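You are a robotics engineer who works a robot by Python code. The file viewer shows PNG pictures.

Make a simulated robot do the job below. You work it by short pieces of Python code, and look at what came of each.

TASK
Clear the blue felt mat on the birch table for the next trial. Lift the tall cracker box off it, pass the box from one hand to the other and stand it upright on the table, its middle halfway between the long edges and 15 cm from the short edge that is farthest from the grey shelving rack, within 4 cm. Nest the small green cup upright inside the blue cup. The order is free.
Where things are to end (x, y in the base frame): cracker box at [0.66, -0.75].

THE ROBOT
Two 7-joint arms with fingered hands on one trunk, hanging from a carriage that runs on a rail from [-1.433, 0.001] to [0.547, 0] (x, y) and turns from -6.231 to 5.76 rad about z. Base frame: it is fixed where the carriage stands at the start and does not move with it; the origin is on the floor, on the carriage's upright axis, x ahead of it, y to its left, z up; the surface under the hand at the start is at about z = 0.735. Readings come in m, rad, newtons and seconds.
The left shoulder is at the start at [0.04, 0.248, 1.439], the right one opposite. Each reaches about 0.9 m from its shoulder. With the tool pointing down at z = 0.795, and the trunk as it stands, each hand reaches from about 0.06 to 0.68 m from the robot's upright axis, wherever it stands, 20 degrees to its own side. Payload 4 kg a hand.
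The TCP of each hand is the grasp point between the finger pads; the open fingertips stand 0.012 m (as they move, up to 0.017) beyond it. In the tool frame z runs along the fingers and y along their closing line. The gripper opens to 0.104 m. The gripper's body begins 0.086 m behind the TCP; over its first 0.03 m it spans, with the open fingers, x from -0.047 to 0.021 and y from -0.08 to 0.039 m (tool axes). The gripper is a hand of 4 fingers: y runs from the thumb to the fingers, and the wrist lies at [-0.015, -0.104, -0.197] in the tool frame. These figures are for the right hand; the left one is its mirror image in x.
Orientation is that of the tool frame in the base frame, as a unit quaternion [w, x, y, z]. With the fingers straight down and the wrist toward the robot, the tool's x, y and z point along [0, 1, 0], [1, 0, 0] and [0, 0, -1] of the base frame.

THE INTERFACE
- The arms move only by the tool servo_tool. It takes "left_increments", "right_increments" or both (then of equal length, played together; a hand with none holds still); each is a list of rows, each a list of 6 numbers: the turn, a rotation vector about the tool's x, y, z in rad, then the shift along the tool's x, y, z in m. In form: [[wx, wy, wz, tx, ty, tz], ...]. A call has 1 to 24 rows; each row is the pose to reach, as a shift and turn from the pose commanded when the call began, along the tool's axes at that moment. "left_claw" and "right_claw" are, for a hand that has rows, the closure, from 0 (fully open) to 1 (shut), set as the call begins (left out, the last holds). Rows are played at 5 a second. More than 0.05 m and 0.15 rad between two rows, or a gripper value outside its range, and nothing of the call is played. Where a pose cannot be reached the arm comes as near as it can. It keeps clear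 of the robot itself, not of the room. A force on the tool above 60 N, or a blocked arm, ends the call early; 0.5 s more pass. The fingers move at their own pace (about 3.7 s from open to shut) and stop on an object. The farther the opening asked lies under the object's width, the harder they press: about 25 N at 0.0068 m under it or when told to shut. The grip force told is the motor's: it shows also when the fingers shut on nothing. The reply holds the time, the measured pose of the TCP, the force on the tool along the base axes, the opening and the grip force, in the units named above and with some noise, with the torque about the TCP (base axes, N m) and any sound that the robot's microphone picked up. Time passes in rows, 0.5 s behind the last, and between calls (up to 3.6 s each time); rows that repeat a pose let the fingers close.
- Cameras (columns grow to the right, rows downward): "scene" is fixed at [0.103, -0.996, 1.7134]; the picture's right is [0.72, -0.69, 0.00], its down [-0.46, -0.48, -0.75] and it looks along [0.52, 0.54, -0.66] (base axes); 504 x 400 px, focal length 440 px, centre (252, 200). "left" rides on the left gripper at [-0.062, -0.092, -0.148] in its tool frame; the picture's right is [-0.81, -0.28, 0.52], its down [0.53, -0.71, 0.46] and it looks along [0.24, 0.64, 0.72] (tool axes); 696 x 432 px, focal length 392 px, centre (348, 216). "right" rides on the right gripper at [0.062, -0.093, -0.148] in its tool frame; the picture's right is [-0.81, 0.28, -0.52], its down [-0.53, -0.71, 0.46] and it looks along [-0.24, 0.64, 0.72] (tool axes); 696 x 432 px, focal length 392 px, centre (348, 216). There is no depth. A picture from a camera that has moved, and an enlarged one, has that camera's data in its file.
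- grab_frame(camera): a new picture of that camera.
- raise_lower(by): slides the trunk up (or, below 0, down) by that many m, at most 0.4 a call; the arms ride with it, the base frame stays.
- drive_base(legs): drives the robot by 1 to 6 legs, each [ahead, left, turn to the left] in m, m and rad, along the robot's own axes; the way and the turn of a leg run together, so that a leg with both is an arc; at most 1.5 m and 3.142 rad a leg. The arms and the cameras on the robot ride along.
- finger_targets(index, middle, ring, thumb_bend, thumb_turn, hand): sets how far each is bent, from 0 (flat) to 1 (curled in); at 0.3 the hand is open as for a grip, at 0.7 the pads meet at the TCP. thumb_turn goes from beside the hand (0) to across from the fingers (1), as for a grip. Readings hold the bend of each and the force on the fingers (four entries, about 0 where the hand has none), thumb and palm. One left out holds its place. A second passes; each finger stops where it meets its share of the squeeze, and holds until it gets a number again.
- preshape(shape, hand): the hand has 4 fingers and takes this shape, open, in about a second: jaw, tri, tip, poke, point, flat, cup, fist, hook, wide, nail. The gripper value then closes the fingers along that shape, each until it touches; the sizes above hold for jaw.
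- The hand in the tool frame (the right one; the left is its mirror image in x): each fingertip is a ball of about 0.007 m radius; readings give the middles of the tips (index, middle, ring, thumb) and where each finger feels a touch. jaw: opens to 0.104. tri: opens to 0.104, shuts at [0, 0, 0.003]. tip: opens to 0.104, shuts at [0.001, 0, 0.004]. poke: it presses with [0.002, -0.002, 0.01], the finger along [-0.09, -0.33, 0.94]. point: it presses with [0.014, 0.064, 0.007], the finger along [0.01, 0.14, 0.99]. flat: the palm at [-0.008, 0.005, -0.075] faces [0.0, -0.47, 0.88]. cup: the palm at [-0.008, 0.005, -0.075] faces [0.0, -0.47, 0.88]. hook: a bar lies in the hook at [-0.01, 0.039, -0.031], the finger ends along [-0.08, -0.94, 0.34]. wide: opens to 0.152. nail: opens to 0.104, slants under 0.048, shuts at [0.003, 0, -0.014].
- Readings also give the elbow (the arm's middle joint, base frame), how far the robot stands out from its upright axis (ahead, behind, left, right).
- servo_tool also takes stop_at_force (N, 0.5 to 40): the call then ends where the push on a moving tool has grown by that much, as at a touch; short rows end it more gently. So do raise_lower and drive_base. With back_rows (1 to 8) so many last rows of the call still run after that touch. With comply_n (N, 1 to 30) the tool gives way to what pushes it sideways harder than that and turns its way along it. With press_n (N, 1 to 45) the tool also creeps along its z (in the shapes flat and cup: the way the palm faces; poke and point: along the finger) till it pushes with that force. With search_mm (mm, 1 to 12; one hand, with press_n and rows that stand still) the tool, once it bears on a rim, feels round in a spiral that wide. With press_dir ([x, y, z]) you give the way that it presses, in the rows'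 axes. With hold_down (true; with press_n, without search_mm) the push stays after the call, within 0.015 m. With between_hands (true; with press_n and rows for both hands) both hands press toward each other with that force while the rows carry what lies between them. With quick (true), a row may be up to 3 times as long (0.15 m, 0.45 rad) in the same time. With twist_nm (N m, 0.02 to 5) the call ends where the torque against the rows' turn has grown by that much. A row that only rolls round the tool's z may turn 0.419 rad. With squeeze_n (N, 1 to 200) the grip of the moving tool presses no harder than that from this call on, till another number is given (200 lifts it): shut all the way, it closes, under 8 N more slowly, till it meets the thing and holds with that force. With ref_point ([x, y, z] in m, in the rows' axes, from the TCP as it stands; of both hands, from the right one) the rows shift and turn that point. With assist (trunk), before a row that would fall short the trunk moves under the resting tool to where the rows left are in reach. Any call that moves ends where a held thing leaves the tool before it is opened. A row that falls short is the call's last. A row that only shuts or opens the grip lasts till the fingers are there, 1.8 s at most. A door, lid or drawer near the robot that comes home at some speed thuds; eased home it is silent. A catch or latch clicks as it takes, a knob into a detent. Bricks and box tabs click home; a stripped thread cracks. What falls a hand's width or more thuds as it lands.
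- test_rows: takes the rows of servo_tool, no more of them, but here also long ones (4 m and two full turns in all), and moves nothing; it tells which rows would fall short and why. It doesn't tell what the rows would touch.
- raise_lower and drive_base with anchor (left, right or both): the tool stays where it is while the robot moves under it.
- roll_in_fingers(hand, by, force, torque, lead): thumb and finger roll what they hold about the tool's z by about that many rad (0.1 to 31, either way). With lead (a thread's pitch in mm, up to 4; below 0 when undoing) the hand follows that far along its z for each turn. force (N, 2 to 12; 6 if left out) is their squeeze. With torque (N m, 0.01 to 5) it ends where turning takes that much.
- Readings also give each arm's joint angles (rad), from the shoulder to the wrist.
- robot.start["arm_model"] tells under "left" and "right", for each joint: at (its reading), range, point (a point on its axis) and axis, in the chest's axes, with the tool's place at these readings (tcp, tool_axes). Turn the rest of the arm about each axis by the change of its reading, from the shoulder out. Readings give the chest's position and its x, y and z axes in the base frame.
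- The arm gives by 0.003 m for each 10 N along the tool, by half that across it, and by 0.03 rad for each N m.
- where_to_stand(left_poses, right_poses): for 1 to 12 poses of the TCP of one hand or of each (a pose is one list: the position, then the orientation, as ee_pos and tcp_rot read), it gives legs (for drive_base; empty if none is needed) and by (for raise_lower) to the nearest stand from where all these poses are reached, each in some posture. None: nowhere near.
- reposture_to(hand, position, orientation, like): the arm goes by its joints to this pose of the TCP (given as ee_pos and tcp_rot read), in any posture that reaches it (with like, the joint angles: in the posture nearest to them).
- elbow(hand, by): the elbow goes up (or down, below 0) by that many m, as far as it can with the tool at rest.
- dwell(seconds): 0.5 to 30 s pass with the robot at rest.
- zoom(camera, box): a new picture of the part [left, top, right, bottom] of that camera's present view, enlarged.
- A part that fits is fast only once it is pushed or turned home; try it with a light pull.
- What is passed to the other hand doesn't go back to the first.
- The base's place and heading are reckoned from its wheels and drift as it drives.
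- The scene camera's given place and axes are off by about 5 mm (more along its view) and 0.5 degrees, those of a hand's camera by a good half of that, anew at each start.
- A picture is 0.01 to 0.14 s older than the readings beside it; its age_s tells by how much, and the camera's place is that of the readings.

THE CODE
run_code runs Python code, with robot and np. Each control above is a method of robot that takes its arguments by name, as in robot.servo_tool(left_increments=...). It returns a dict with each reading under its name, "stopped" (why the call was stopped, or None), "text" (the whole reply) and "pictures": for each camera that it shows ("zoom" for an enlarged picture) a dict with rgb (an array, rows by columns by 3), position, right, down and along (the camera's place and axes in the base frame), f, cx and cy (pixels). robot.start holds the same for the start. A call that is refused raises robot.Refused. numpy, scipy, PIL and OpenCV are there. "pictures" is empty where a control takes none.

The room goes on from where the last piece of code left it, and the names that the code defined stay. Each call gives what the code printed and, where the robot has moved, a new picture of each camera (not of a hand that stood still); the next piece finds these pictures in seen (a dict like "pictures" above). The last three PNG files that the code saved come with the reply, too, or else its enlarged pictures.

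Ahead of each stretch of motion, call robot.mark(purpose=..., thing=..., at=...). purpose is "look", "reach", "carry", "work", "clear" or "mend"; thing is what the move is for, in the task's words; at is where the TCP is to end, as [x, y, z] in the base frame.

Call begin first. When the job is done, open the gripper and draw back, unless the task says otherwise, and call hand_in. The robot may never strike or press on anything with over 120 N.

Request:
begin()

```text
The code runs in /workdir/runs/start0.
time: 0.0
left_ee_pos: [0.4593, 0.0238, 1.0483]
left_tcp_rot: [0.0, 0.707, 0.707, 0.0]
left_ft_force: [-0.5, 0.1, 0.0]
left_moment: [-0.02, 0.01, -0.02]
left_gripper_width: 0.1033
left_grasp_force: 0.1
left_shape: jaw
left_bend: [0.3, 0.3, 0.3, 0.3, 0.97]
left_finger forces: [0.1, 0.0, 0.0, 0.1, 0.0, 0.1]
left_fingertips: [[-0.0063, 0.0583, 0.0025], [0.0116, 0.0583, 0.0039], [0.028, 0.0596, 0.0002], [0.0009, -0.0587, 0.0022]]
left_joint angles: [0.202, 0.164, -0.745, 1.974, -0.183, -1.538, 0.747]
left_elbow: [0.127, 0.2829, 1.1282]
right_ee_pos: [0.3593, -0.2871, 1.0843]
right_tcp_rot: [0.0, 0.707, 0.707, 0.0]
right_ft_force: [0.6, 0.4, 0.8]
right_moment: [-0.01, 0.02, -0.04]
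right_gripper_width: 0.1036
right_grasp_force: 0.0
right_shape: jaw
right_bend: [0.3, 0.3, 0.3, 0.3, 0.97]
right_finger forces: [0.1, 0.0, 0.1, 0.0, 0.0, 0.0]
right_fingertips: [[0.0058, 0.0583, 0.0031], [-0.011, 0.0589, 0.0038], [-0.0278, 0.0592, -0.0007], [-0.0004, -0.0588, 0.0021]]
right_joint angles: [-0.162, 1.522, -0.459, 2.506, 0.361, -1.002, 1.323]
right_elbow: [0.0627, -0.5725, 1.4037]
trunk travel left (down, up): [-0.561, 0.202]
robot x, y, heading: [0.0004, -0.0013, 0.001]
stands out: [0.535, 0.094, 0.353, 0.642]
chest position: [0.0001, -0.0001, 1.439]
chest axes: [[1.0, 0.0, 0.0], [0.0, 1.0, 0.0], [0.0, 0.0, 1.0]]
at 0 s; pictures: scene, right, left
```

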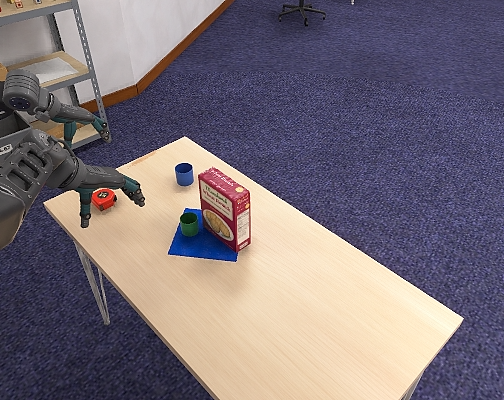

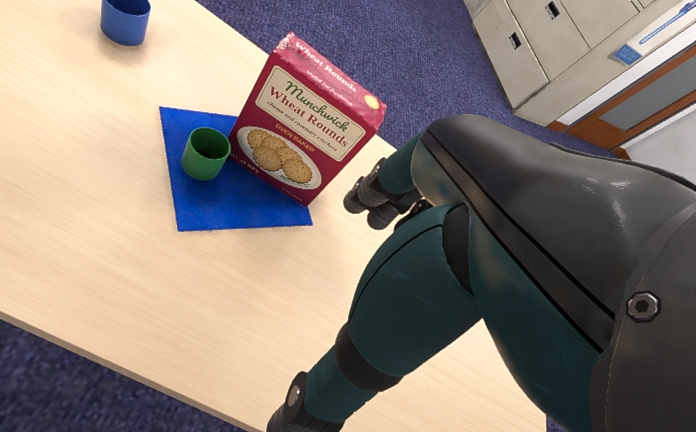

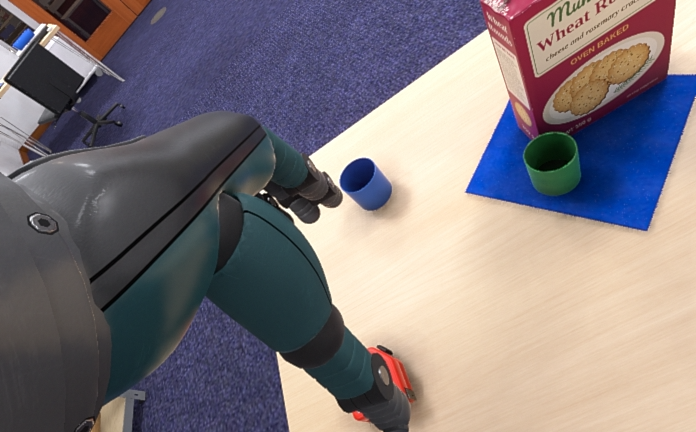

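```python
import json
s=robot.start
print(s.keys())
for k,p in s['pictures'].items():
    print(k,{a:(b if a!='rgb' else b.shape) for a,b in p.items()})
print(s['arm_model'])
from PIL import Image
z=robot.zoom(camera='scene',box=[150,140,290,280])
p=z['pictures']['zoom']; print({a:(b if a!='rgb' else b.shape) for a,b in p.items()})
Z1=p
```

```text
dict_keys(['stopped', 'text', 'time', 'left_ee_pos', 'left_tcp_rot', 'left_ft_force', 'left_moment', 'left_gripper_width', 'left_grasp_force', 'left_shape', 'left_bend', 'left_finger forces', 'left_fingertips', 'left_joint angles', 'left_elbow', 'right_ee_pos', 'right_tcp_rot', 'right_ft_force', 'right_moment', 'right_gripper_width', 'right_grasp_force', 'right_shape', 'right_bend', 'right_finger forces', 'right_fingertips', 'right_joint angles', 'right_elbow', 'trunk travel left (down, up)', 'robot x, y, heading', 'stands out', 'chest position', 'chest axes', 'pictures', 'arm_model'])
scene {'position': array([ 0.103 , -0.996 ,  1.7134]), 'right': array([ 0.724 , -0.6898,  0.    ]), 'down': array([-0.4552, -0.4778, -0.7513]), 'along': array([ 0.5182,  0.544 , -0.66  ]), 'f': 439.6, 'cx': 252.0, 'cy': 200.0, 'age_s': 0.084, 'rgb': (400, 504, 3)}
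right {'position': array([ 0.2654, -0.2246,  1.2339]), 'right': array([ 0.2751, -0.8099,  0.5181]), 'down': array([-0.7141, -0.5329, -0.4539]), 'along': array([ 0.6437, -0.2451, -0.725 ]), 'f': 391.9, 'cx': 348.0, 'cy': 216.0, 'age_s': 0.087, 'rgb': (432, 696, 3)}
left {'position': array([ 0.3666, -0.0363,  1.1957]), 'right': array([-0.2761, -0.8108, -0.516 ]), 'down': array([-0.7134,  0.5327, -0.4552]), 'along': array([ 0.6441,  0.2425, -0.7255]), 'f': 391.9, 'cx': 348.0, 'cy': 216.0, 'age_s': 0.065, 'rgb': (432, 696, 3)}
{'left': {'at': [0.20228, 0.16406, -0.74491, 1.97309, -0.18343, -1.53746, 0.747], 'range': [[-1.15192, 2.96706], [-0.40143, 2.56563], [-2.56563, 2.56563], [0.03491, 2.51327], [-2.86234, 2.86234], [-2.00713, 2.00713], [-3.00197, 3.00197]], 'point': [[0.04, 0.1765, 0.0], [0.04, 0.2483, 0.0], [0.0593, 0.2642, -0.0941], [0.1271, 0.2807, -0.3124], [0.2098, 0.2009, -0.2926], [0.3545, 0.0385, -0.1936], [0.3876, 0.0385, -0.2375]], 'axis': [[0.0, -1.0, 0.0], [0.9796, 0.0, 0.2008], [-0.1981, -0.1634, 0.9665], [-0.6399, -0.7253, -0.2538], [-0.6056, 0.6793, -0.4145], [-0.5429, -0.7335, -0.409], [-0.6017, 0.0, 0.7987]], 'slides': [False, False, False, False, False, False, False], 'tcp': [0.459, 0.0235, -0.3908], 'tool_axes': [[0.0003, 1.0, 0.0002], [1.0, -0.0003, -0.0002], [-0.0002, 0.0002, -1.0]]}, 'right': {'at': [-0.16249, 1.52193, -0.45902, 2.50594, 0.36181, -1.0013, 1.32366], 'range': [[-1.15192, 2.96706], [-0.40143, 2.56563], [-2.56563, 2.56563], [0.03491, 2.51327], [-2.86234, 2.86234], [-2.00713, 2.00713], [-3.00197, 3.00197]], 'point': [[0.04, -0.1765, 0.0], [0.04, -0.2483, 0.0], [0.0392, -0.3455, -0.0047], [0.0624, -0.5717, -0.0335], [0.1374, -0.4975, -0.0833], [0.2543, -0.3024, -0.1566], [0.2874, -0.3023, -0.2005]], 'axis': [[0.0, -1.0, 0.0], [-0.9868, 0.0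, 0.1618], [-0.0079, -0.9988, -0.0482], [0.5822, -0.0438, 0.8119], [0.4891, 0.8166, -0.3066], [0.7744, -0.2447, 0.5834], [0.6018, 0.0001, -0.7987]], 'slides': [False, False, False, False, False, False, False], 'tcp': [0.3588, -0.2873, -0.3539], 'tool_axes': [[0.0001, 1.0, 0.0001], [1.0, -0.0001, -0.0001], [-0.0001, 0.0001, -1.0]]}}
{'position': array([ 0.103 , -0.996 ,  1.7134]), 'right': array([ 0.724 , -0.6898,  0.    ]), 'down': array([-0.4552, -0.4778, -0.7513]), 'along': array([ 0.5182,  0.544 , -0.66  ]), 'f': 1255.9, 'cx': 343.4, 'cy': 171.4, 'age_s': 0.084, 'rgb': (400, 504, 3)}
at 0 s; pictures: 002_zoom.png
```

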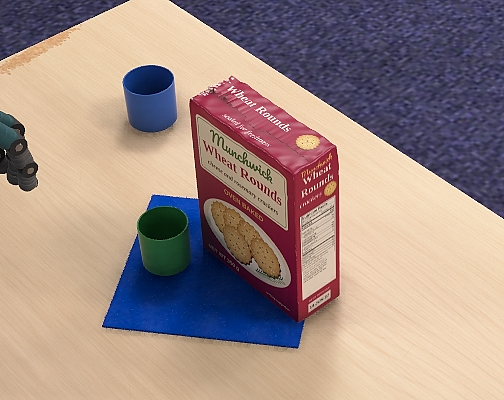

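```python
import cv2
def save(p,name,k=2):
    im=Image.fromarray(np.asarray(p['rgb']).astype('uint8')); im=im.resize((im.width*k,im.height*k),Image.LANCZOS); im.save(name)
def ray(p,u,v):
    d=p['along']+p['right']*(u-p['cx'])/p['f']+p['down']*(v-p['cy'])/p['f']; return np.array(p['position']),d/np.linalg.norm(d)
def onz(p,u,v,z):
    o,d=ray(p,u,v); return o+d*(z-o[2])/d[2]
def proj(p,X):
    X=np.asarray(X,float)-p['position']; w=X@p['along']; return np.stack([p['cx']+p['f']*(X@p['right'])/w,p['cy']+p['f']*(X@p['down'])/w],-1)
def tri(*obs):
    A=np.zeros((3,3));b=np.zeros(3)
    for p,u,v in obs:
        o,d=ray(p,u,v);M=np.eye(3)-np.outer(d,d);A+=M;b+=M@o
    X=np.linalg.solve(A,b)
    return X,[np.round(proj(p,X)-[u,v],1) for p,u,v in obs]
def zoom(c,box): return robot.zoom(camera=c,box=box)['pictures']['zoom']
np.set_printoptions(precision=4,suppress=True)
S0=s['pictures']['scene'];R0=s['pictures']['right'];L0=s['pictures']['left']
ZR=zoom('right',[140,15,420,245])
ZL=zoom('left',[440,0,696,240])
ZL2=zoom('left',[310,130,430,230])
for p in (ZR,ZL,ZL2): print(p['rgb'].shape,p['f'],p['cx'],p['cy'])
for uv in [(43,203),(185,137),(464,318)]: print(onz(S0,*uv,0.735))
```

```text
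(432, 696, 3) 736.1 475.7 377.5
(432, 696, 3) 705.4 69.6 388.8
(432, 696, 3) 1693.0 253.0 371.5
[0.3544 0.2818 0.735 ]
[0.941  0.2752 0.735 ]
[ 0.9491 -0.9017  0.735 ]
at 0 s; pictures: 003_zoom.png, 004_zoom.png, 005_zoom.png
```

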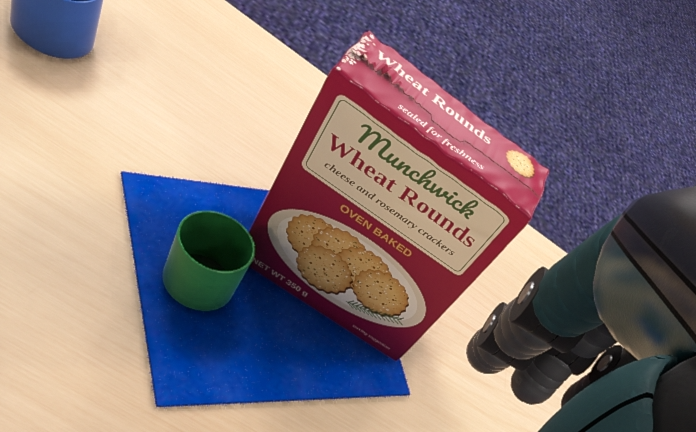

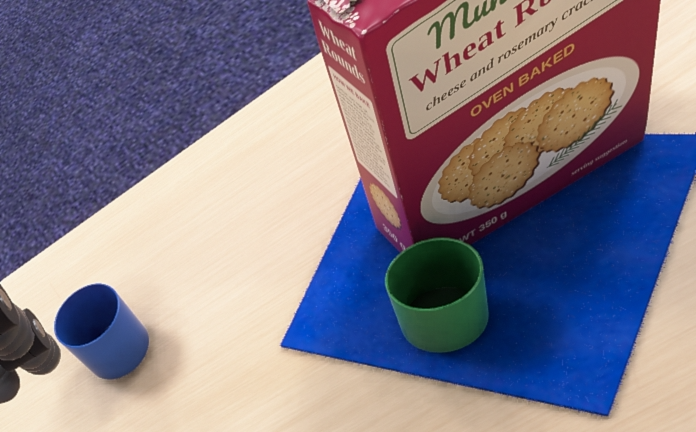

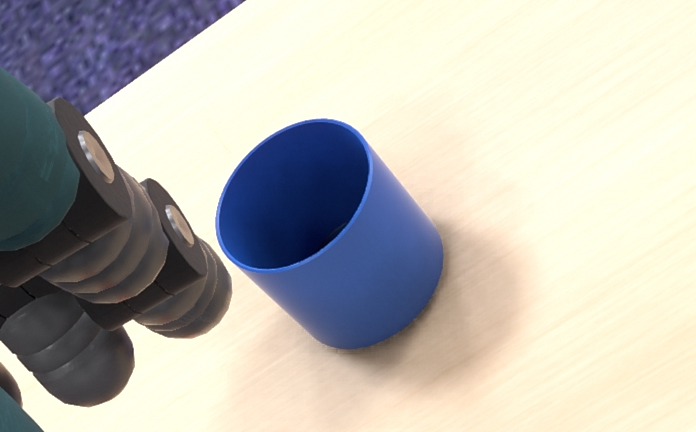

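```python
print('matA',tri((Z1,103,326),(ZR,157,406),(ZL,609,415)))
print('matB',tri((Z1,153,195),(ZR,122,172),(ZL,281,346)))
print('matC',tri((Z1,299,347),(ZR,409,394)))
print('FTL',tri((Z1,190,99),(ZR,334,67),(ZL,360,37)))
print('FTR',tri((Z1,297,170),(ZR,529,216)))
print('BTR',tri((Z1,336,146),(ZR,549,169)))
print('BTL',tri((Z1,234,77),(ZR,369,31)))
print('FBR',tri((Z1,298,321),(ZR,397,360),(ZL,644,141)))
print('BBR',onz(Z1,340,294,0.737))
print('green rim',tri((Z1,163,223),(ZR,216,241),(ZL,435,274)))
print('blue rim',tri((Z1,148,80),(ZL2,294,195)))
ZS2=zoom('scene',[165,152,205,192]);ZS3=zoom('scene',[170,203,210,243]);ZL3=zoom('left',[505,120,600,205]);ZR3=zoom('right',[165,115,245,190])
save(ZS2,'a.png');save(ZS3,'b.png');save(ZL3,'c.png',1)
```

```text
matA (array([ 0.5309, -0.1823,  0.723 ]), [array([ 0.7, -1.7]), array([ 5.4, -1.1]), array([1.3, 8.3])])
matB (array([ 0.6949, -0.0521,  0.7236]), [array([ 0.7, -3.8]), array([5.4, 2. ]), array([1.2, 7.2])])
matC (array([ 0.66  , -0.3451,  0.721 ]), [array([ 0.1, -0.4]), array([-0.2,  0.6])])
FTL (array([ 0.6827, -0.1639,  0.9369]), [array([ 0.3, -5.1]), array([3.2, 3.7]), array([2.7, 8. ])])
FTR (array([ 0.6861, -0.3205,  0.9323]), [array([-0.1, -0. ]), array([-0.1,  0.2])])
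BTR (array([ 0.7372, -0.3205,  0.9361]), [array([ 0.4, -3.1]), array([-1.2,  4.3])])
BTL (array([ 0.7397, -0.1639,  0.9336]), [array([ 0. , -3.9]), array([-0.9,  6.5])])
FBR (array([ 0.6811, -0.3216,  0.7281]), [array([ 0.8, -1.9]), array([1.3, 0.1]), array([1.3, 3.9])])
BBR [ 0.7312 -0.3313  0.737 ]
green rim (array([ 0.6394, -0.152 ,  0.7822]), [array([ 0.3, -3.1]), array([5.6, 1.8]), array([-0. ,  7.7])])
blue rim (array([0.7815, 0.0608, 0.7859]), [array([ 1.3, -4.1]), array([11.2, 10.4])])
at 0 s; pictures: a.png, b.png, c.png
```

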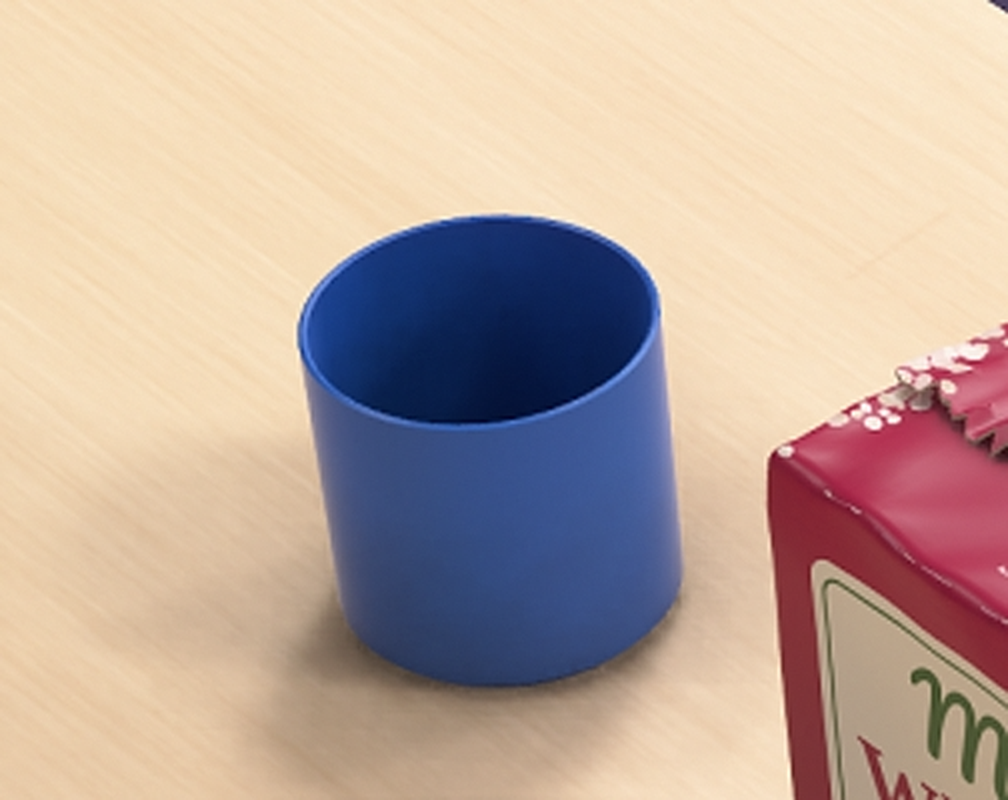

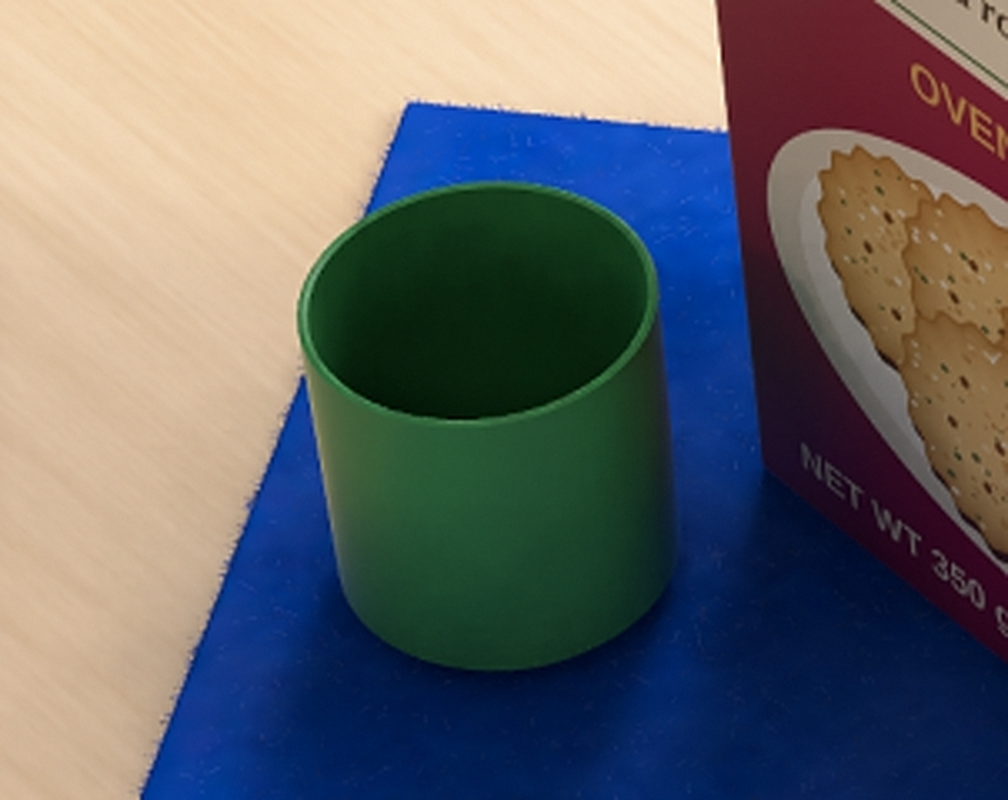

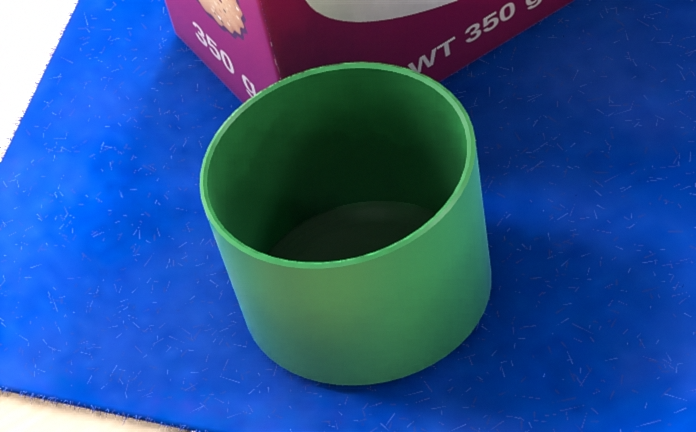

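```python
from scipy.spatial.transform import Rotation as Ro, Slerp
from scipy.optimize import least_squares
def q2R(q): return Ro.from_quat([q[1],q[2],q[3],q[0]]).as_matrix()
def R2q(R):
    q=Ro.from_matrix(R).as_quat(); return [q[3],q[0],q[1],q[2]]
RD=np.array([[0,1,0],[1,0,0],[0,0,-1.]]).T
def Rz(a): return Ro.from_euler('z',a,degrees=True).as_matrix()
def Rx(a): return Ro.from_euler('x',a,degrees=True).as_matrix()
def Ry(a): return Ro.from_euler('y',a,degrees=True).as_matrix()
def ori(yaw,lean):  # lean>0: wrist leans to +y (left)
    return Rz(yaw)@Rx(-lean)@RD
print(ori(0,30)[:,2])
AM=s['arm_model']
def fk(h,q,full=False):
    m=AM[h];R=np.eye(3);t=np.zeros(3);pts=[]
    for i in range(7):
        p=np.array(m['point'][i]);a=np.array(m['axis'][i]);a=a/np.linalg.norm(a)
        pts.append(R@p+t)
        Ri=Ro.from_rotvec(a*(q[i]-m['at'][i])).as_matrix()
        t=R@(p-Ri@p)+t;R=R@Ri
    P=R@np.array(m['tcp'])+t;Q=R@np.array(m['tool_axes']).T
    return (P,Q,pts) if full else (P,Q)
def ik(h,P,R,stand,q0):
    x,hd,z=stand;B=Rz(hd);Pc=B.T@(np.array(P)-[x,0,z]);Rc=B.T@R
    rg=np.array(AM[h]['range']);mid=rg.mean(1);hw=(rg[:,1]-rg[:,0])/2
    def f(q):
        p,Q=fk(h,q);return np.r_[(p-Pc)*100,Ro.from_matrix(Q.T@Rc).as_rotvec()*30,0.1*((q-mid)/hw)**3,0.02*(q-q0)]
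    r=least_squares(f,np.clip(q0,rg[:,0]+1e-3,rg[:,1]-1e-3),bounds=(rg[:,0],rg[:,1]))
    return np.round(r.x,2),round(np.linalg.norm(r.fun[:6]),3),np.round(B@fk(h,r.x,True)[2][3]+[x,0,z],2)
qL=np.array(s['left_joint angles']);qR=np.array(s['right_joint angles'])
for stand in [(0.2,0,1.439),(0.24,-20,1.439),(0.26,-25,1.439)]:
    print(stand)
    for n,h,P,R in [('boxL','left',(0.712,-0.222,0.905),ori(0,30)),('hoL','left',(0.68,-0.24,1.0),ori(-20,30)),('hoR','right',(0.66,-0.29,1.0),ori(-20,-40)),
      ('pl30','right',(0.65,-0.775,0.905),ori(-30,-40)),('pl60','right',(0.64,-0.765,0.905),ori(-60,-40)),('pl90','right',(0.635,-0.75,0.905),ori(-90,-40)),
      ('g','left',(0.64,-0.15,0.78),ori(-30,0)),('b','left',(0.78,0.06,0.81),ori(-30,0))]:
        print(' ',n,*ik(h,P,R,stand,qL if h=='left' else qR))
print(robot.where_to_stand(left_poses=[[0.712,-0.222,0.905]+R2q(ori(0,30)),[0.64,-0.15,0.78]+R2q(ori(-30,0)),[0.78,0.06,0.81]+R2q(ori(-30,0))],right_poses=[[0.66,-0.29,1.0]+R2q(ori(-20,-40)),[0.64,-0.765,0.905]+R2q(ori(-60,-40)),[0.64,-0.765,0.95]+R2q(ori(-60,-40))])['text'])
```

```text
[ 0.    -0.5   -0.866]
(0.2, 0, 1.439)
  boxL [ 0.62 -0.15 -1.27  0.92 -0.02 -0.64  1.59] 0.0 [0.43 0.17 1.19]
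  hoL [ 0.72 -0.02 -1.27  1.25  0.44 -0.75  1.09] 0.0 [0.46 0.21 1.2 ]
  hoR [-0.27  1.1  -0.35  1.96  0.42 -0.35  1.48] 0.0 [ 0.23 -0.53  1.28]
  pl30 [ 0.45  0.95 -0.66  0.18 -0.46  0.88  2.21] 6.282 [ 0.35 -0.5   1.27]
  pl60 [ 0.4   1.06 -1.21  0.47  0.51  0.43  2.14] 0.001 [ 0.32 -0.52  1.27]
  pl90 [-0.08  0.55  0.46  1.06  0.15 -0.42  1.45] 0.0 [ 0.25 -0.43  1.17]
  g [ 0.5  -0.16 -1.34  0.75 -0.07 -0.59  0.95] 0.001 [0.4  0.17 1.17]
  b [ 0.6   0.2  -1.06  0.86  0.57 -0.49  0.17] 0.0 [0.43 0.29 1.18]
(0.24, -20, 1.439)
  boxL [ 0.28  0.16 -0.92  1.42 -0.26 -0.86  1.63] 0.0 [0.47 0.21 1.13]
  hoL [ 0.37  0.28 -0.93  1.69  0.15 -0.94  1.2 ] 0.0 [0.51 0.24 1.15]
  hoR [ 0.23  0.84 -0.76  1.84  0.75 -0.51  0.95] 0.0 [ 0.19 -0.49  1.22]
  pl30 [ 0.84  0.7  -1.21  0.18 -0.41  0.81  2.25] 7.824 [ 0.32 -0.49  1.27]
  pl60 [ 0.82  0.66 -1.48  0.18  0.08  0.48  2.37] 1.036 [ 0.32 -0.48  1.25]
  pl90 [ 0.31  0.51 -0.03  0.89  0.08 -0.4   1.49] 0.0 [ 0.25 -0.43  1.18]
  g [ 0.26  0.19 -1.11  1.24 -0.28 -0.82  1.13] 0.0 [0.47 0.22 1.13]
  b [ 0.16  0.61 -0.76  1.41  0.22 -0.59  0.62] 0.0 [0.48 0.36 1.17]
(0.26, -25, 1.439)
  boxL [ 0.17  0.2  -0.84  1.53 -0.34 -0.9   1.65] 0.0 [0.49 0.22 1.12]
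  hoL [ 0.25  0.32 -0.86  1.81  0.06 -0.98  1.24] 0.0 [0.52 0.24 1.14]
  hoR [ 0.26  0.78 -0.8   1.83  0.8  -0.54  0.86] 0.0 [ 0.18 -0.47  1.21]
  pl30 [ 0.83  0.6  -0.52  0.18 -1.17  0.85  2.31] 8.193 [ 0.32 -0.49  1.27]
  pl60 [ 0.76  0.5   0.05  0.18  1.51 -0.56 -0.59] 1.403 [ 0.32 -0.48  1.25]
  pl90 [ 0.37  0.48 -0.13  0.86  0.1  -0.38  1.47] 0.0 [ 0.25 -0.43  1.18]
  g [ 0.17  0.25 -1.05  1.34 -0.35 -0.87  1.19] 0.0 [0.49 0.23 1.13]
  b [ 0.04  0.71 -0.72  1.53  0.1  -0.59  0.81] 0.0 [0.51 0.37 1.18]
legs: [[0.2256, -0.0001, 0.0]]
by: -0.3
at 0 s; pictures: scene
```

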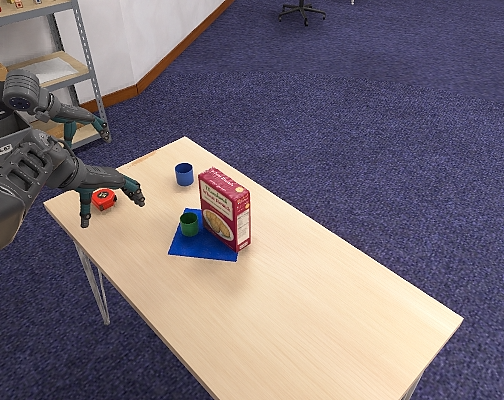

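```python
for n,h,P,R in [('boxL','left',(0.712,-0.222,0.905),ori(0,30)),('hoL','left',(0.70,-0.24,1.0),ori(-20,30)),('hoR','right',(0.68,-0.29,1.0),ori(-20,-40)),
      ('pl60','right',(0.64,-0.765,0.905),ori(-60,-40)),('pl90','right',(0.635,-0.75,0.905),ori(-90,-40)),
      ('g','left',(0.64,-0.15,0.78),ori(-30,0)),('b','left',(0.78,0.06,0.81),ori(-30,0))]:
        print(' ',n,*ik(h,P,R,(0.25,0,1.439),qL if h=='left' else qR))
robot.mark(purpose='reach',thing='cracker box',at=[0.712,-0.222,0.905])
r=robot.drive_base(legs=[[0.25,0,0]]);print(r['text'])
```

```text
boxL [ 0.49 -0.09 -1.25  1.12 -0.14 -0.74  1.62] 0.0 [0.45 0.19 1.16]
  hoL [ 0.65  0.01 -1.27  1.36  0.36 -0.8   1.13] 0.0 [0.49 0.22 1.19]
  hoR [-0.45  1.09 -0.23  2.03  0.34 -0.34  1.53] 0.0 [ 0.25 -0.53  1.29]
  pl60 [ 0.13  1.18 -1.    0.69  0.7   0.41  1.93] 0.0 [ 0.33 -0.54  1.3 ]
  pl90 [-0.23  0.5   0.57  1.18  0.24 -0.42  1.35] 0.0 [ 0.25 -0.42  1.16]
  g [ 0.39 -0.08 -1.33  0.95 -0.19 -0.69  0.99] 0.0 [0.42 0.19 1.14]
  b [ 0.46  0.3  -1.03  1.12  0.38 -0.56  0.33] 0.0 [0.45 0.32 1.16]
time: 2.1
left_ee_pos: [0.7086, 0.0236, 1.0488]
left_tcp_rot: [0.0, 0.707, 0.707, 0.0]
left_ft_force: [0.6, 0.1, -0.7]
left_moment: [-0.02, 0.0, -0.01]
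left_gripper_width: 0.1033
left_grasp_force: 0.0
left_shape: jaw
left_bend: [0.3, 0.3, 0.3, 0.3, 0.97]
left_finger forces: [0.1, 0.0, 0.0, 0.0, 0.1, 0.0]
left_fingertips: [[-0.0063, 0.0583, 0.0025], [0.0116, 0.0583, 0.0039], [0.028, 0.0596, 0.0002], [0.0009, -0.0587, 0.0022]]
left_joint angles: [0.202, 0.164, -0.745, 1.974, -0.183, -1.538, 0.747]
left_elbow: [0.3773, 0.2802, 1.129]
right_ee_pos: [0.6082, -0.2876, 1.084]
right_tcp_rot: [0.0, 0.707, 0.707, 0.0]
right_ft_force: [0.5, -1.3, 0.4]
right_moment: [0.0, 0.03, 0.03]
right_gripper_width: 0.1036
right_grasp_force: 0.1
right_shape: jaw
right_bend: [0.3, 0.3, 0.3, 0.3, 0.97]
right_finger forces: [0.1, 0.1, 0.0, 0.0, 0.0, 0.0]
right_fingertips: [[0.0058, 0.0583, 0.0031], [-0.011, 0.0589, 0.0038], [-0.0278, 0.0592, -0.0007], [-0.0004, -0.0588, 0.0021]]
right_joint angles: [-0.162, 1.522, -0.459, 2.506, 0.361, -1.002, 1.323]
right_elbow: [0.3133, -0.5736, 1.406]
trunk travel left (down, up): [-0.561, 0.202]
robot x, y, heading: [0.2491, 0.002, -0.002]
stands out: [0.535, 0.094, 0.353, 0.642]
chest position: [0.2506, 0.0002, 1.4396]
chest axes: [[1.0, 0.0, 0.0001], [0.0, 1.0, 0.0], [-0.0001, 0.0, 1.0]]
at 2 s; pictures: scene, right, left
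```

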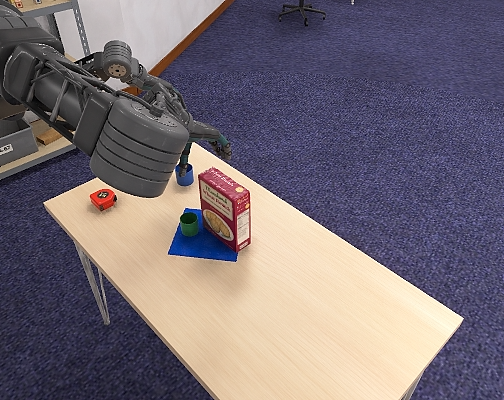

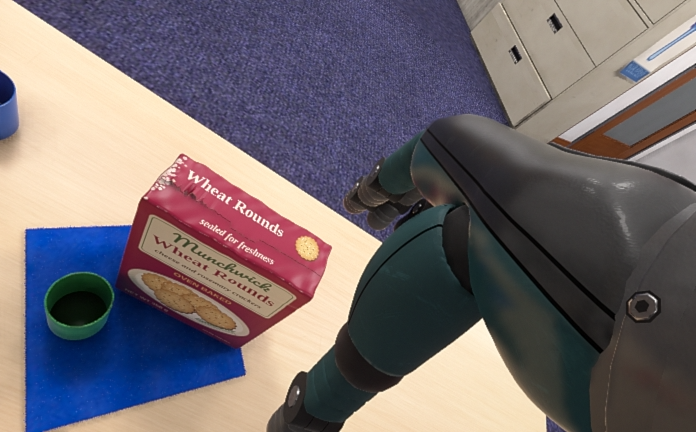

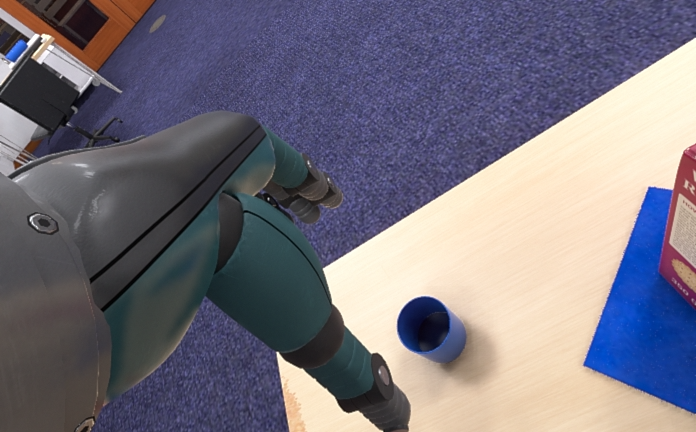

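```python
R1=seen['right'];L1=seen['left']
ZR1=zoom('right',[10,140,350,432]); ZL1=zoom('left',[560,130,696,400]); ZL1b=zoom('left',[385,285,480,375])
ZR1g=zoom('right',[35,260,125,350])
save(ZR1,'a.png',2);save(ZL1,'b.png',2);save(ZL1b,'c.png',1)
```

```text
at 2 s; pictures: a.png, b.png, c.png
```

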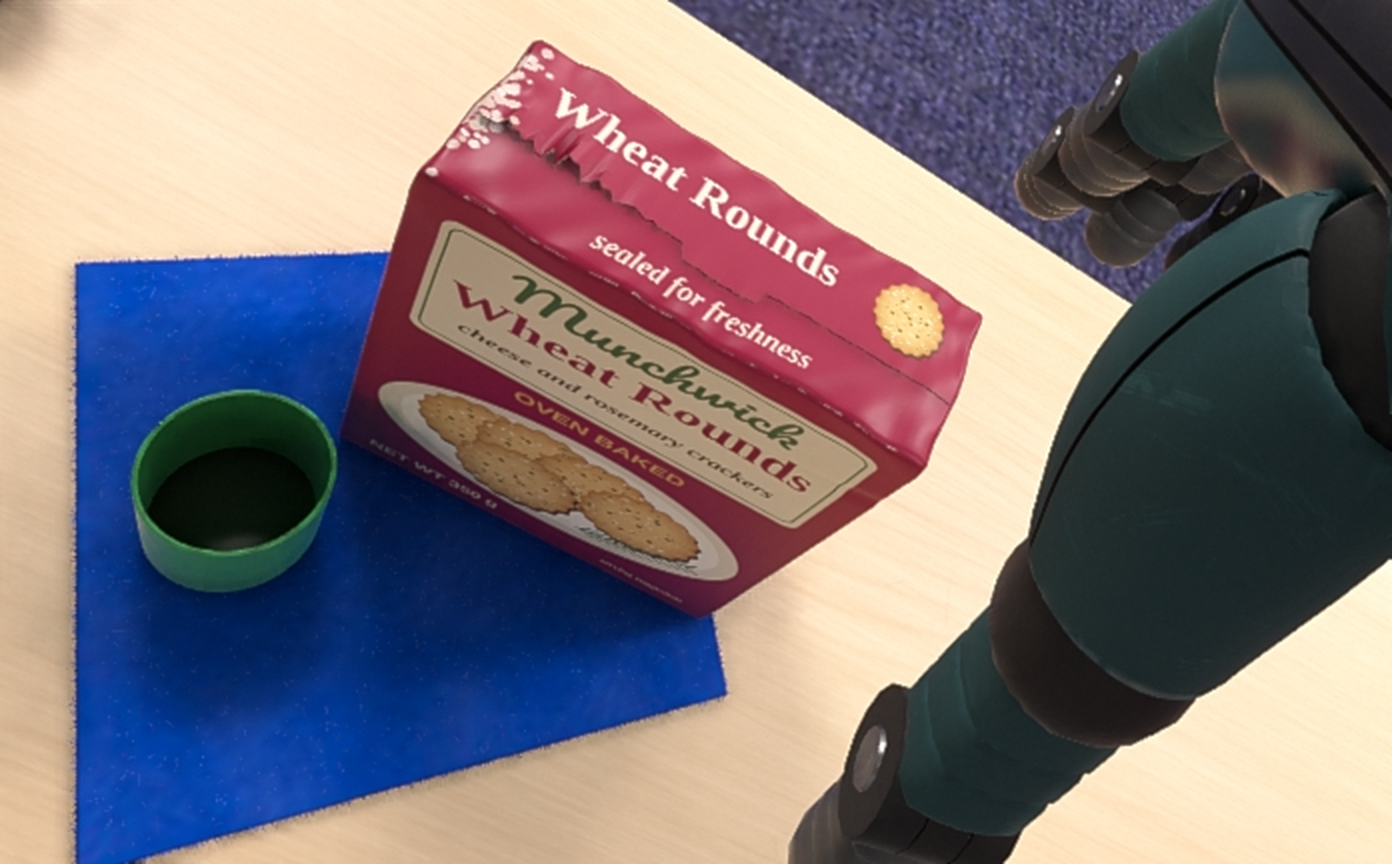

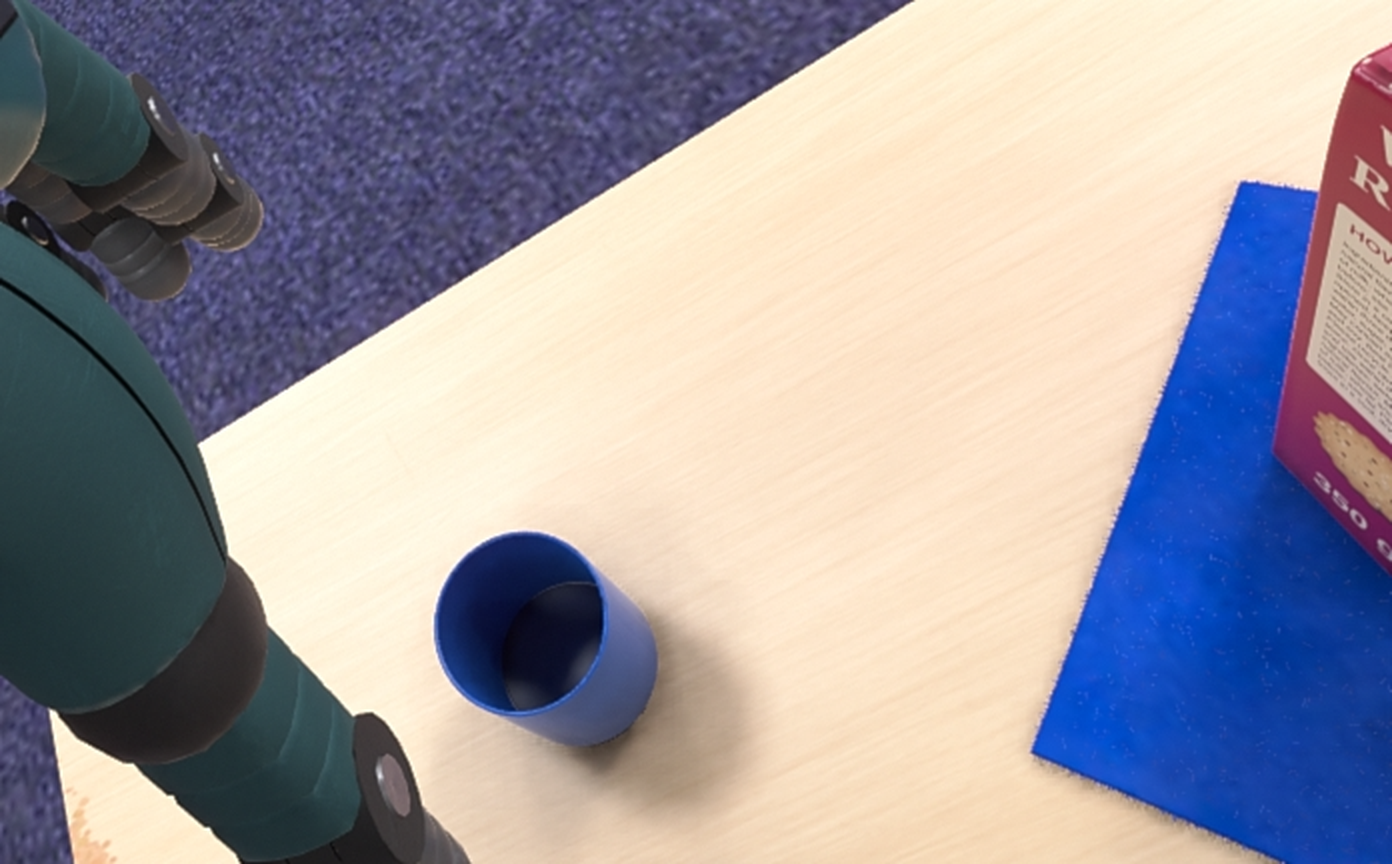

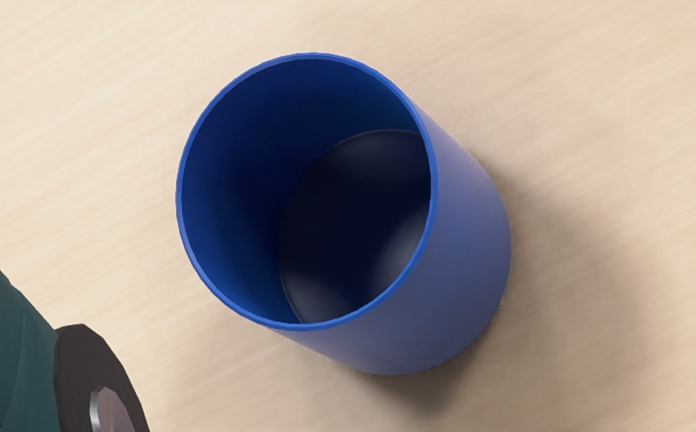

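```python
def corr(p,e):
    A=np.array([p['right'],p['down'],p['along']]).T
    A2=A@Ro.from_rotvec(e[:3]).as_matrix()
    q=dict(p);q['right'],q['down'],q['along']=A2.T;q['position']=p['position']+A@e[3:6];return q
OBS=[] # name, cam, shot, pic,u,v,sigma px
def ob(cam,shot,p,k,d,sg=1.5):
    for n,(u,v) in d.items(): OBS.append((n,cam,shot,p,u/k,v/k,sg*(2 if n[0] in 'FB' and n[1]=='T' else 1)))
ob('scene','S',Z1,1,dict(mA=(103,326),mB=(153,195),mC=(299,347),FTL=(190,99),FTR=(297,170),BTR=(336,146),BTL=(234,77),FBR=(298,321),g=(163,223),b=(148,80)))
ob('scene','S',ZS3,2,dict(mB=(408,102),FBL=(765,468),g=(478,302)),3)
ob('scene','S',ZS2,2,dict(b=(480,321),dot=(785,452)),3)
ob('right','R0',ZR,1,dict(mA=(157,406),mB=(122,172),mC=(409,394),FTL=(334,67),FTR=(529,216),BTR=(549,169),BTL=(369,31),FBR=(397,360),g=(216,241)))
ob('left','L0',ZL,1,dict(mA=(609,415),mB=(281,346),FTL=(360,37),FBR=(644,141),g=(435,274)))
ob('left','L0',ZL2,1,dict(b=(294,195)),3)
ob('right','R1',ZR1,2,dict(mB=(76,264),mC=(726,695),FTL=(418,174),FTR=(925,465),BTR=(981,316),BTL=(537,40),FBR=(702,617),FBL=(341,436),g=(234,473),dot=(432,171)))
ob('left','L1',ZL1,2,dict(mB=(1032,753),b=(521,623)))
cams=['scene','left','right']
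def bundle():
    names=sorted({o[0] for o in OBS});shots=sorted({o[2] for o in OBS})
    X0=np.array([tri(*[(o[3],o[4],o[5]) for o in OBS if o[0]==n])[0] for n in names])
    def un(x): return x[:18].reshape(3,6),x[18:18+6*len(shots)].reshape(-1,6),x[18+6*len(shots):].reshape(-1,3)
    sc=np.array([[.009]*3+[.005,.005,.008],[.005]*3+[.003,.003,.004],[.005]*3+[.003,.003,.004]]);ss=np.array([.0012]*3+[.0008]*3)
    def f(x):
        E,S,X=un(x);res=[(E/sc).ravel(),(S/ss).ravel()]
        for n,c,sh,p,u,v,sg in OBS:
            res.append((proj(corr(p,E[cams.index(c)]+S[shots.index(sh)]),X[names.index(n)])-[u,v])/sg)
        zz=np.array([X[names.index(n)][2] for n in ('mA','mB','mC','FBR','FBL')]);res.append((zz-zz.mean())/0.001)
        return np.concatenate(res)
    r=least_squares(f,np.r_[np.zeros(18+6*len(shots)),X0.ravel()]);E,S,X=un(r.x)
    sd=un(np.sqrt(np.diag(np.linalg.inv(r.jac.T@r.jac))))
    print('cost',r.cost,len(r.fun)-len(r.x));print(E)
    for n,x,d in zip(names,X,sd[2]): print(n,x,d)
    return dict(zip(cams,E)),dict(zip(names,X))
CE,PT=bundle()
for uv in [(43,203),(185,137),(464,318)]: print(onz(corr(S0,CE['scene']),*uv,PT['mB'][2]-0.002))
```

```text
cost 8.579645097268692 53
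[[ 0.0053 -0.0013  0.0033 -0.0014 -0.     -0.0027]
 [-0.0035  0.0002 -0.0029  0.0004  0.0022 -0.0036]
 [ 0.0005  0.001   0.0011  0.0011 -0.0021  0.005 ]]
BTL [ 0.7342 -0.1646  0.9423] [0.0044 0.0029 0.0047]
BTR [ 0.734  -0.3188  0.9425] [0.0039 0.0029 0.0042]
FBL [ 0.6774 -0.1624  0.734 ] [0.0031 0.0029 0.0038]
FBR [ 0.6781 -0.3195  0.7343] [0.0031 0.0029 0.0037]
FTL [ 0.6791 -0.1635  0.9418] [0.0033 0.0026 0.0036]
FTR [ 0.6803 -0.3197  0.9398] [0.0035 0.0028 0.004 ]
b [0.7777 0.0629 0.792 ] [0.0034 0.0031 0.0042]
dot [ 0.6796 -0.1666  0.9435] [0.003  0.0026 0.0037]
g [ 0.6345 -0.1516  0.7912] [0.0029 0.0026 0.0036]
mA [ 0.5274 -0.1816  0.7338] [0.0029 0.0027 0.0037]
mB [ 0.6896 -0.0528  0.7337] [0.0031 0.0028 0.0037]
mC [ 0.6556 -0.3434  0.7336] [0.0031 0.0029 0.0037]
[0.3581 0.3045 0.7317]
[0.9533 0.2979 0.7317]
[ 0.9538 -0.8965  0.7317]
at 2 s; pictures: none, as the robot has not moved
```

```python
from scipy.interpolate import PchipInterpolator
CMD={h:(np.array(r[h+'_ee_pos']),q2R(r[h+'_tcp_rot'])) for h in ('left','right')}
def path(h,wps,n,ease=True):
    P=[CMD[h][0]]+[np.array(w[0],float) for w in wps];Rs=[CMD[h][1]]+[w[1] for w in wps]
    d=[max(np.linalg.norm(P[i+1]-P[i]),0.25*Ro.from_matrix(Rs[i].T@Rs[i+1]).magnitude(),1e-5) for i in range(len(wps))]
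    t=np.r_[0,np.cumsum(d)];t/=t[-1]
    u=np.arange(1,n+1)/n
    if ease: u=0.35*u+0.65*(3*u**2-2*u**3)
    u=np.clip(u,0,1)
    return list(zip(PchipInterpolator(t,np.array(P))(u),Slerp(t,Ro.from_matrix(Rs))(u).as_matrix()))
def rows(h,ps):
    P0,R0_=CMD[h];return [list(map(float,np.r_[Ro.from_matrix(R0_.T@R).as_rotvec(),R0_.T@(P-P0)])) for P,R in ps]
def brief(r,hs=('left','right')):
    print('t',r['time'],'stopped',r['stopped'],[l for l in r['text'].split('\n') if not l.startswith(('left_','right_','time','trunk','robot x','stands','chest'))])
    for h in hs:
        print(h,*[(k,r[h+'_'+k]) for k in ('ee_pos','tcp_rot','ft_force','moment','gripper_width','grasp_force','finger forces','fingertips','joint angles')])
        print('  err',np.array(r[h+'_ee_pos'])-CMD[h][0],Ro.from_matrix(q2R(r[h+'_tcp_rot'])@CMD[h][1].T).as_rotvec())
        for k in r:
            if k.startswith(h) and k not in s: print('  ',k,r[k])
def move(n,left=None,right=None,test=False,ease=True,hold=0,**kw):
    global r
    ps={h:path(h,w,n,ease) for h,w in (('left',left),('right',right)) if w}
    ps={h:p+[p[-1]]*hold for h,p in ps.items()}
    a={h+'_increments':rows(h,p) for h,p in ps.items()}
    if test: print(robot.test_rows(**a)['text']);return
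    r=robot.servo_tool(**a,**kw)
    for h in ps: CMD[h]=ps[h][-1] if not r['stopped'] else (np.array(r[h+'_ee_pos']),q2R(r[h+'_tcp_rot']))
    brief(r,tuple(ps));return r
def gl(c,yaw): return (np.array(c)+Rz(yaw)@[0,0.022,-0.03],ori(yaw,30))     # c = middle of box top
def gr(c,yaw): return (np.array(c)+Rz(yaw)@[0,-0.026,-0.03],ori(yaw,-35))
def back(p,d): return (p[0]-p[1][:,2]*d,p[1])
B0=[0.7065,-0.241,0.943];HO=[0.68,-0.29,1.013];HY=-20
print(ik('left',*gl(HO,HY),(0.25,0,1.439),qL),ik('right',*gr(HO,HY),(0.25,0,1.439),qR),ik('right',*back(gr(HO,HY),0.11),(0.25,0,1.439),qR))
move(12,left=[back(gl(B0,0),0.07)],right=[back(gr(HO,HY),0.11)],test=True)
```

```text
(array([ 0.66, -0.07, -1.32,  1.25,  0.31, -0.76,  1.19]), np.float64(0.0), array([0.49, 0.19, 1.19])) (array([-0.47,  1.15, -0.24,  2.01,  0.27, -0.35,  1.58]), np.float64(0.0), array([ 0.25, -0.54,  1.3 ])) (array([ 0.99,  1.75, -1.74,  2.18, -0.04, -0.2 ,  2.24]), np.float64(0.001), array([ 0.26, -0.57,  1.45]))
every row is in reach
left fingertips at the last pose, as now bent (base frame): [[0.765, -0.191, 0.973], [0.766, -0.177, 0.964], [0.767, -0.16, 0.959], [0.648, -0.185, 0.971]]
right fingertips at the last pose, as now bent (base frame): [[0.707, -0.387, 1.075], [0.703, -0.4, 1.064], [0.697, -0.415, 1.058], [0.595, -0.352, 1.072]]
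at 2 s; pictures: scene
```

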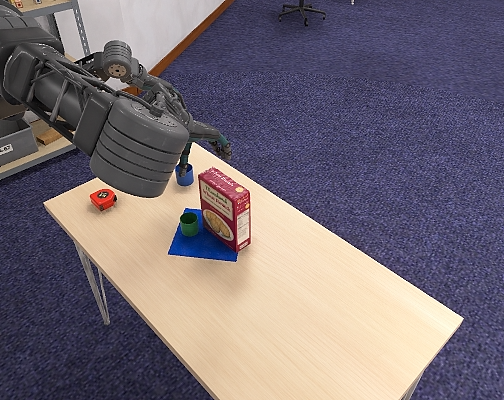

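```python
robot.mark(purpose='reach',thing='cracker box',at=list(map(float,gl(B0,0)[0])))
move(12,left=[back(gl(B0,0),0.07)],right=[back(gr(HO,HY),0.11)])
```

```text
t 5.0 stopped None ["left joints allow a turn about the tool's z of: [2.618, -0.175]", "right joints allow a turn about the tool's z of: [2.443, 0.0]"]
left ('ee_pos', [0.7066, -0.1833, 0.9722]) ('tcp_rot', [0.183, 0.684, 0.682, -0.183]) ('ft_force', [0.0, 0.6, -0.7]) ('moment', [0.01, -0.04, 0.0]) ('gripper_width', 0.1035) ('grasp_force', 0.0) ('finger forces', [0.0, 0.0, 0.1, 0.1, 0.0, 0.1]) ('fingertips', [[-0.0063, 0.0583, 0.0025], [0.0116, 0.0583, 0.0039], [0.028, 0.0596, 0.0002], [0.0009, -0.0587, 0.0022]]) ('joint angles', [0.284, -0.026, -0.965, 1.484, -0.124, -0.927, 1.248])
  err [ 0.0001  0.0007 -0.0014] [ 0.     -0.0007 -0.0027]
   left joints allow a turn about the tool's z of [2.618, -0.175]
right ('ee_pos', [0.6494, -0.3736, 1.0732]) ('tcp_rot', [-0.172, 0.781, 0.547, 0.246]) ('ft_force', [-0.3, 0.2, 0.5]) ('moment', [0.0, 0.01, -0.04]) ('gripper_width', 0.1036) ('grasp_force', 0.0) ('finger forces', [0.0, 0.0, 0.0, 0.0, 0.1, 0.0]) ('fingertips', [[0.0058, 0.0583, 0.0031], [-0.011, 0.0589, 0.0038], [-0.0278, 0.0592, -0.0007], [-0.0004, -0.0588, 0.0021]]) ('joint angles', [0.393, 1.766, -1.203, 2.178, -0.433, -0.225, 2.704])
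  err [-0.0001  0.0001  0.0001] [-0.001  -0.0001  0.0001]
   right joints allow a turn about the tool's z of [2.443, 0.0]
at 5 s; pictures: scene, right, left
```

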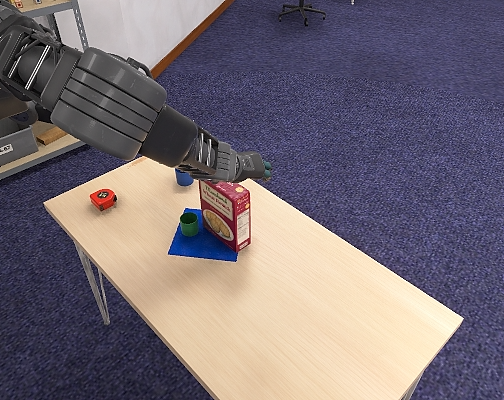

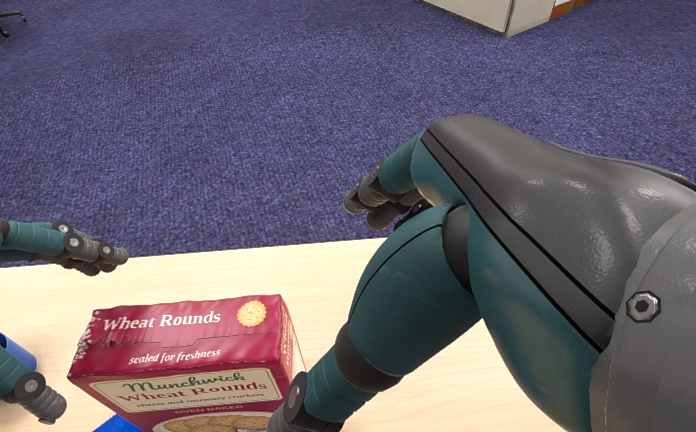

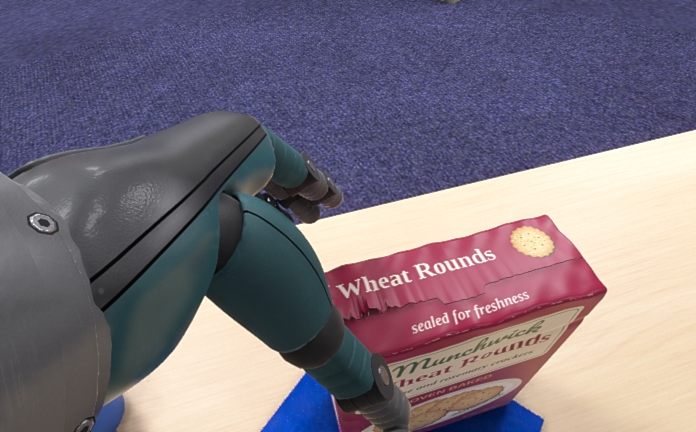

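```python
R2=seen['right'];L2=seen['left']
for n in ('FTL','FTR','BTR','BTL','mC'): print(n,proj(corr(L2,CE['left']),PT[n]),proj(corr(R2,CE['right']),PT[n]))
ob('left','L2',L2,1,dict(FTR=(606,290),BTR=(547,214),cr=(532,241.5),mC=(543,419)),1.0)
ob('right','R2',R2,1,dict(FTL=(68,377),FTR=(281,361),BTR=(281,294),BTL=(94,310),cr=(252,313.5)),1.0)
ob('right','R1',ZR1,2,dict(cr=(909,320)));ob('right','R0',ZR,1,dict(cr=(520,163)));ob('scene','S',Z1,1,dict(cr=(308,142)))
CE,PT=bundle()
```

```text
FTL [328.4429 373.5089] [ 66.8593 380.7676]
FTR [604.9415 288.6612] [278.9726 362.3451]
BTR [546.1651 215.5405] [280.5562 298.2195]
BTL [306.7538 278.3676] [ 95.5505 313.2903]
mC [543.2917 421.9979] [331.2494 459.1535]
cost 11.855694831349911 74
[[ 0.0052 -0.0006  0.0009 -0.0003 -0.     -0.0059]
 [-0.0038  0.0011 -0.0041  0.0008  0.0009 -0.0046]
 [ 0.0014  0.0027  0.0001  0.0028 -0.001   0.0044]]
BTL [ 0.7343 -0.1665  0.9437] [0.0035 0.0024 0.0031]
BTR [ 0.7352 -0.3212  0.9434] [0.0029 0.0019 0.0024]
FBL [ 0.6784 -0.1646  0.734 ] [0.003  0.0023 0.0028]
FBR [ 0.6792 -0.322   0.7344] [0.0029 0.0021 0.0027]
FTL [ 0.6803 -0.1654  0.9418] [0.0028 0.002  0.0024]
FTR [ 0.6803 -0.3223  0.9398] [0.0027 0.0019 0.0023]
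b [0.7785 0.0614 0.7919] [0.0034 0.0026 0.0032]
cr [ 0.7183 -0.2993  0.9444] [0.0027 0.0017 0.002 ]
dot [ 0.6802 -0.1685  0.944 ] [0.0029 0.0021 0.0028]
g [ 0.6353 -0.1537  0.7913] [0.0028 0.002  0.0026]
mA [ 0.528  -0.1839  0.7338] [0.0027 0.0021 0.0028]
mB [ 0.6903 -0.0548  0.7338] [0.003  0.0022 0.0027]
mC [ 0.6572 -0.3461  0.7335] [0.0028 0.0021 0.0027]
at 5 s; pictures: none, as the robot has not moved
```

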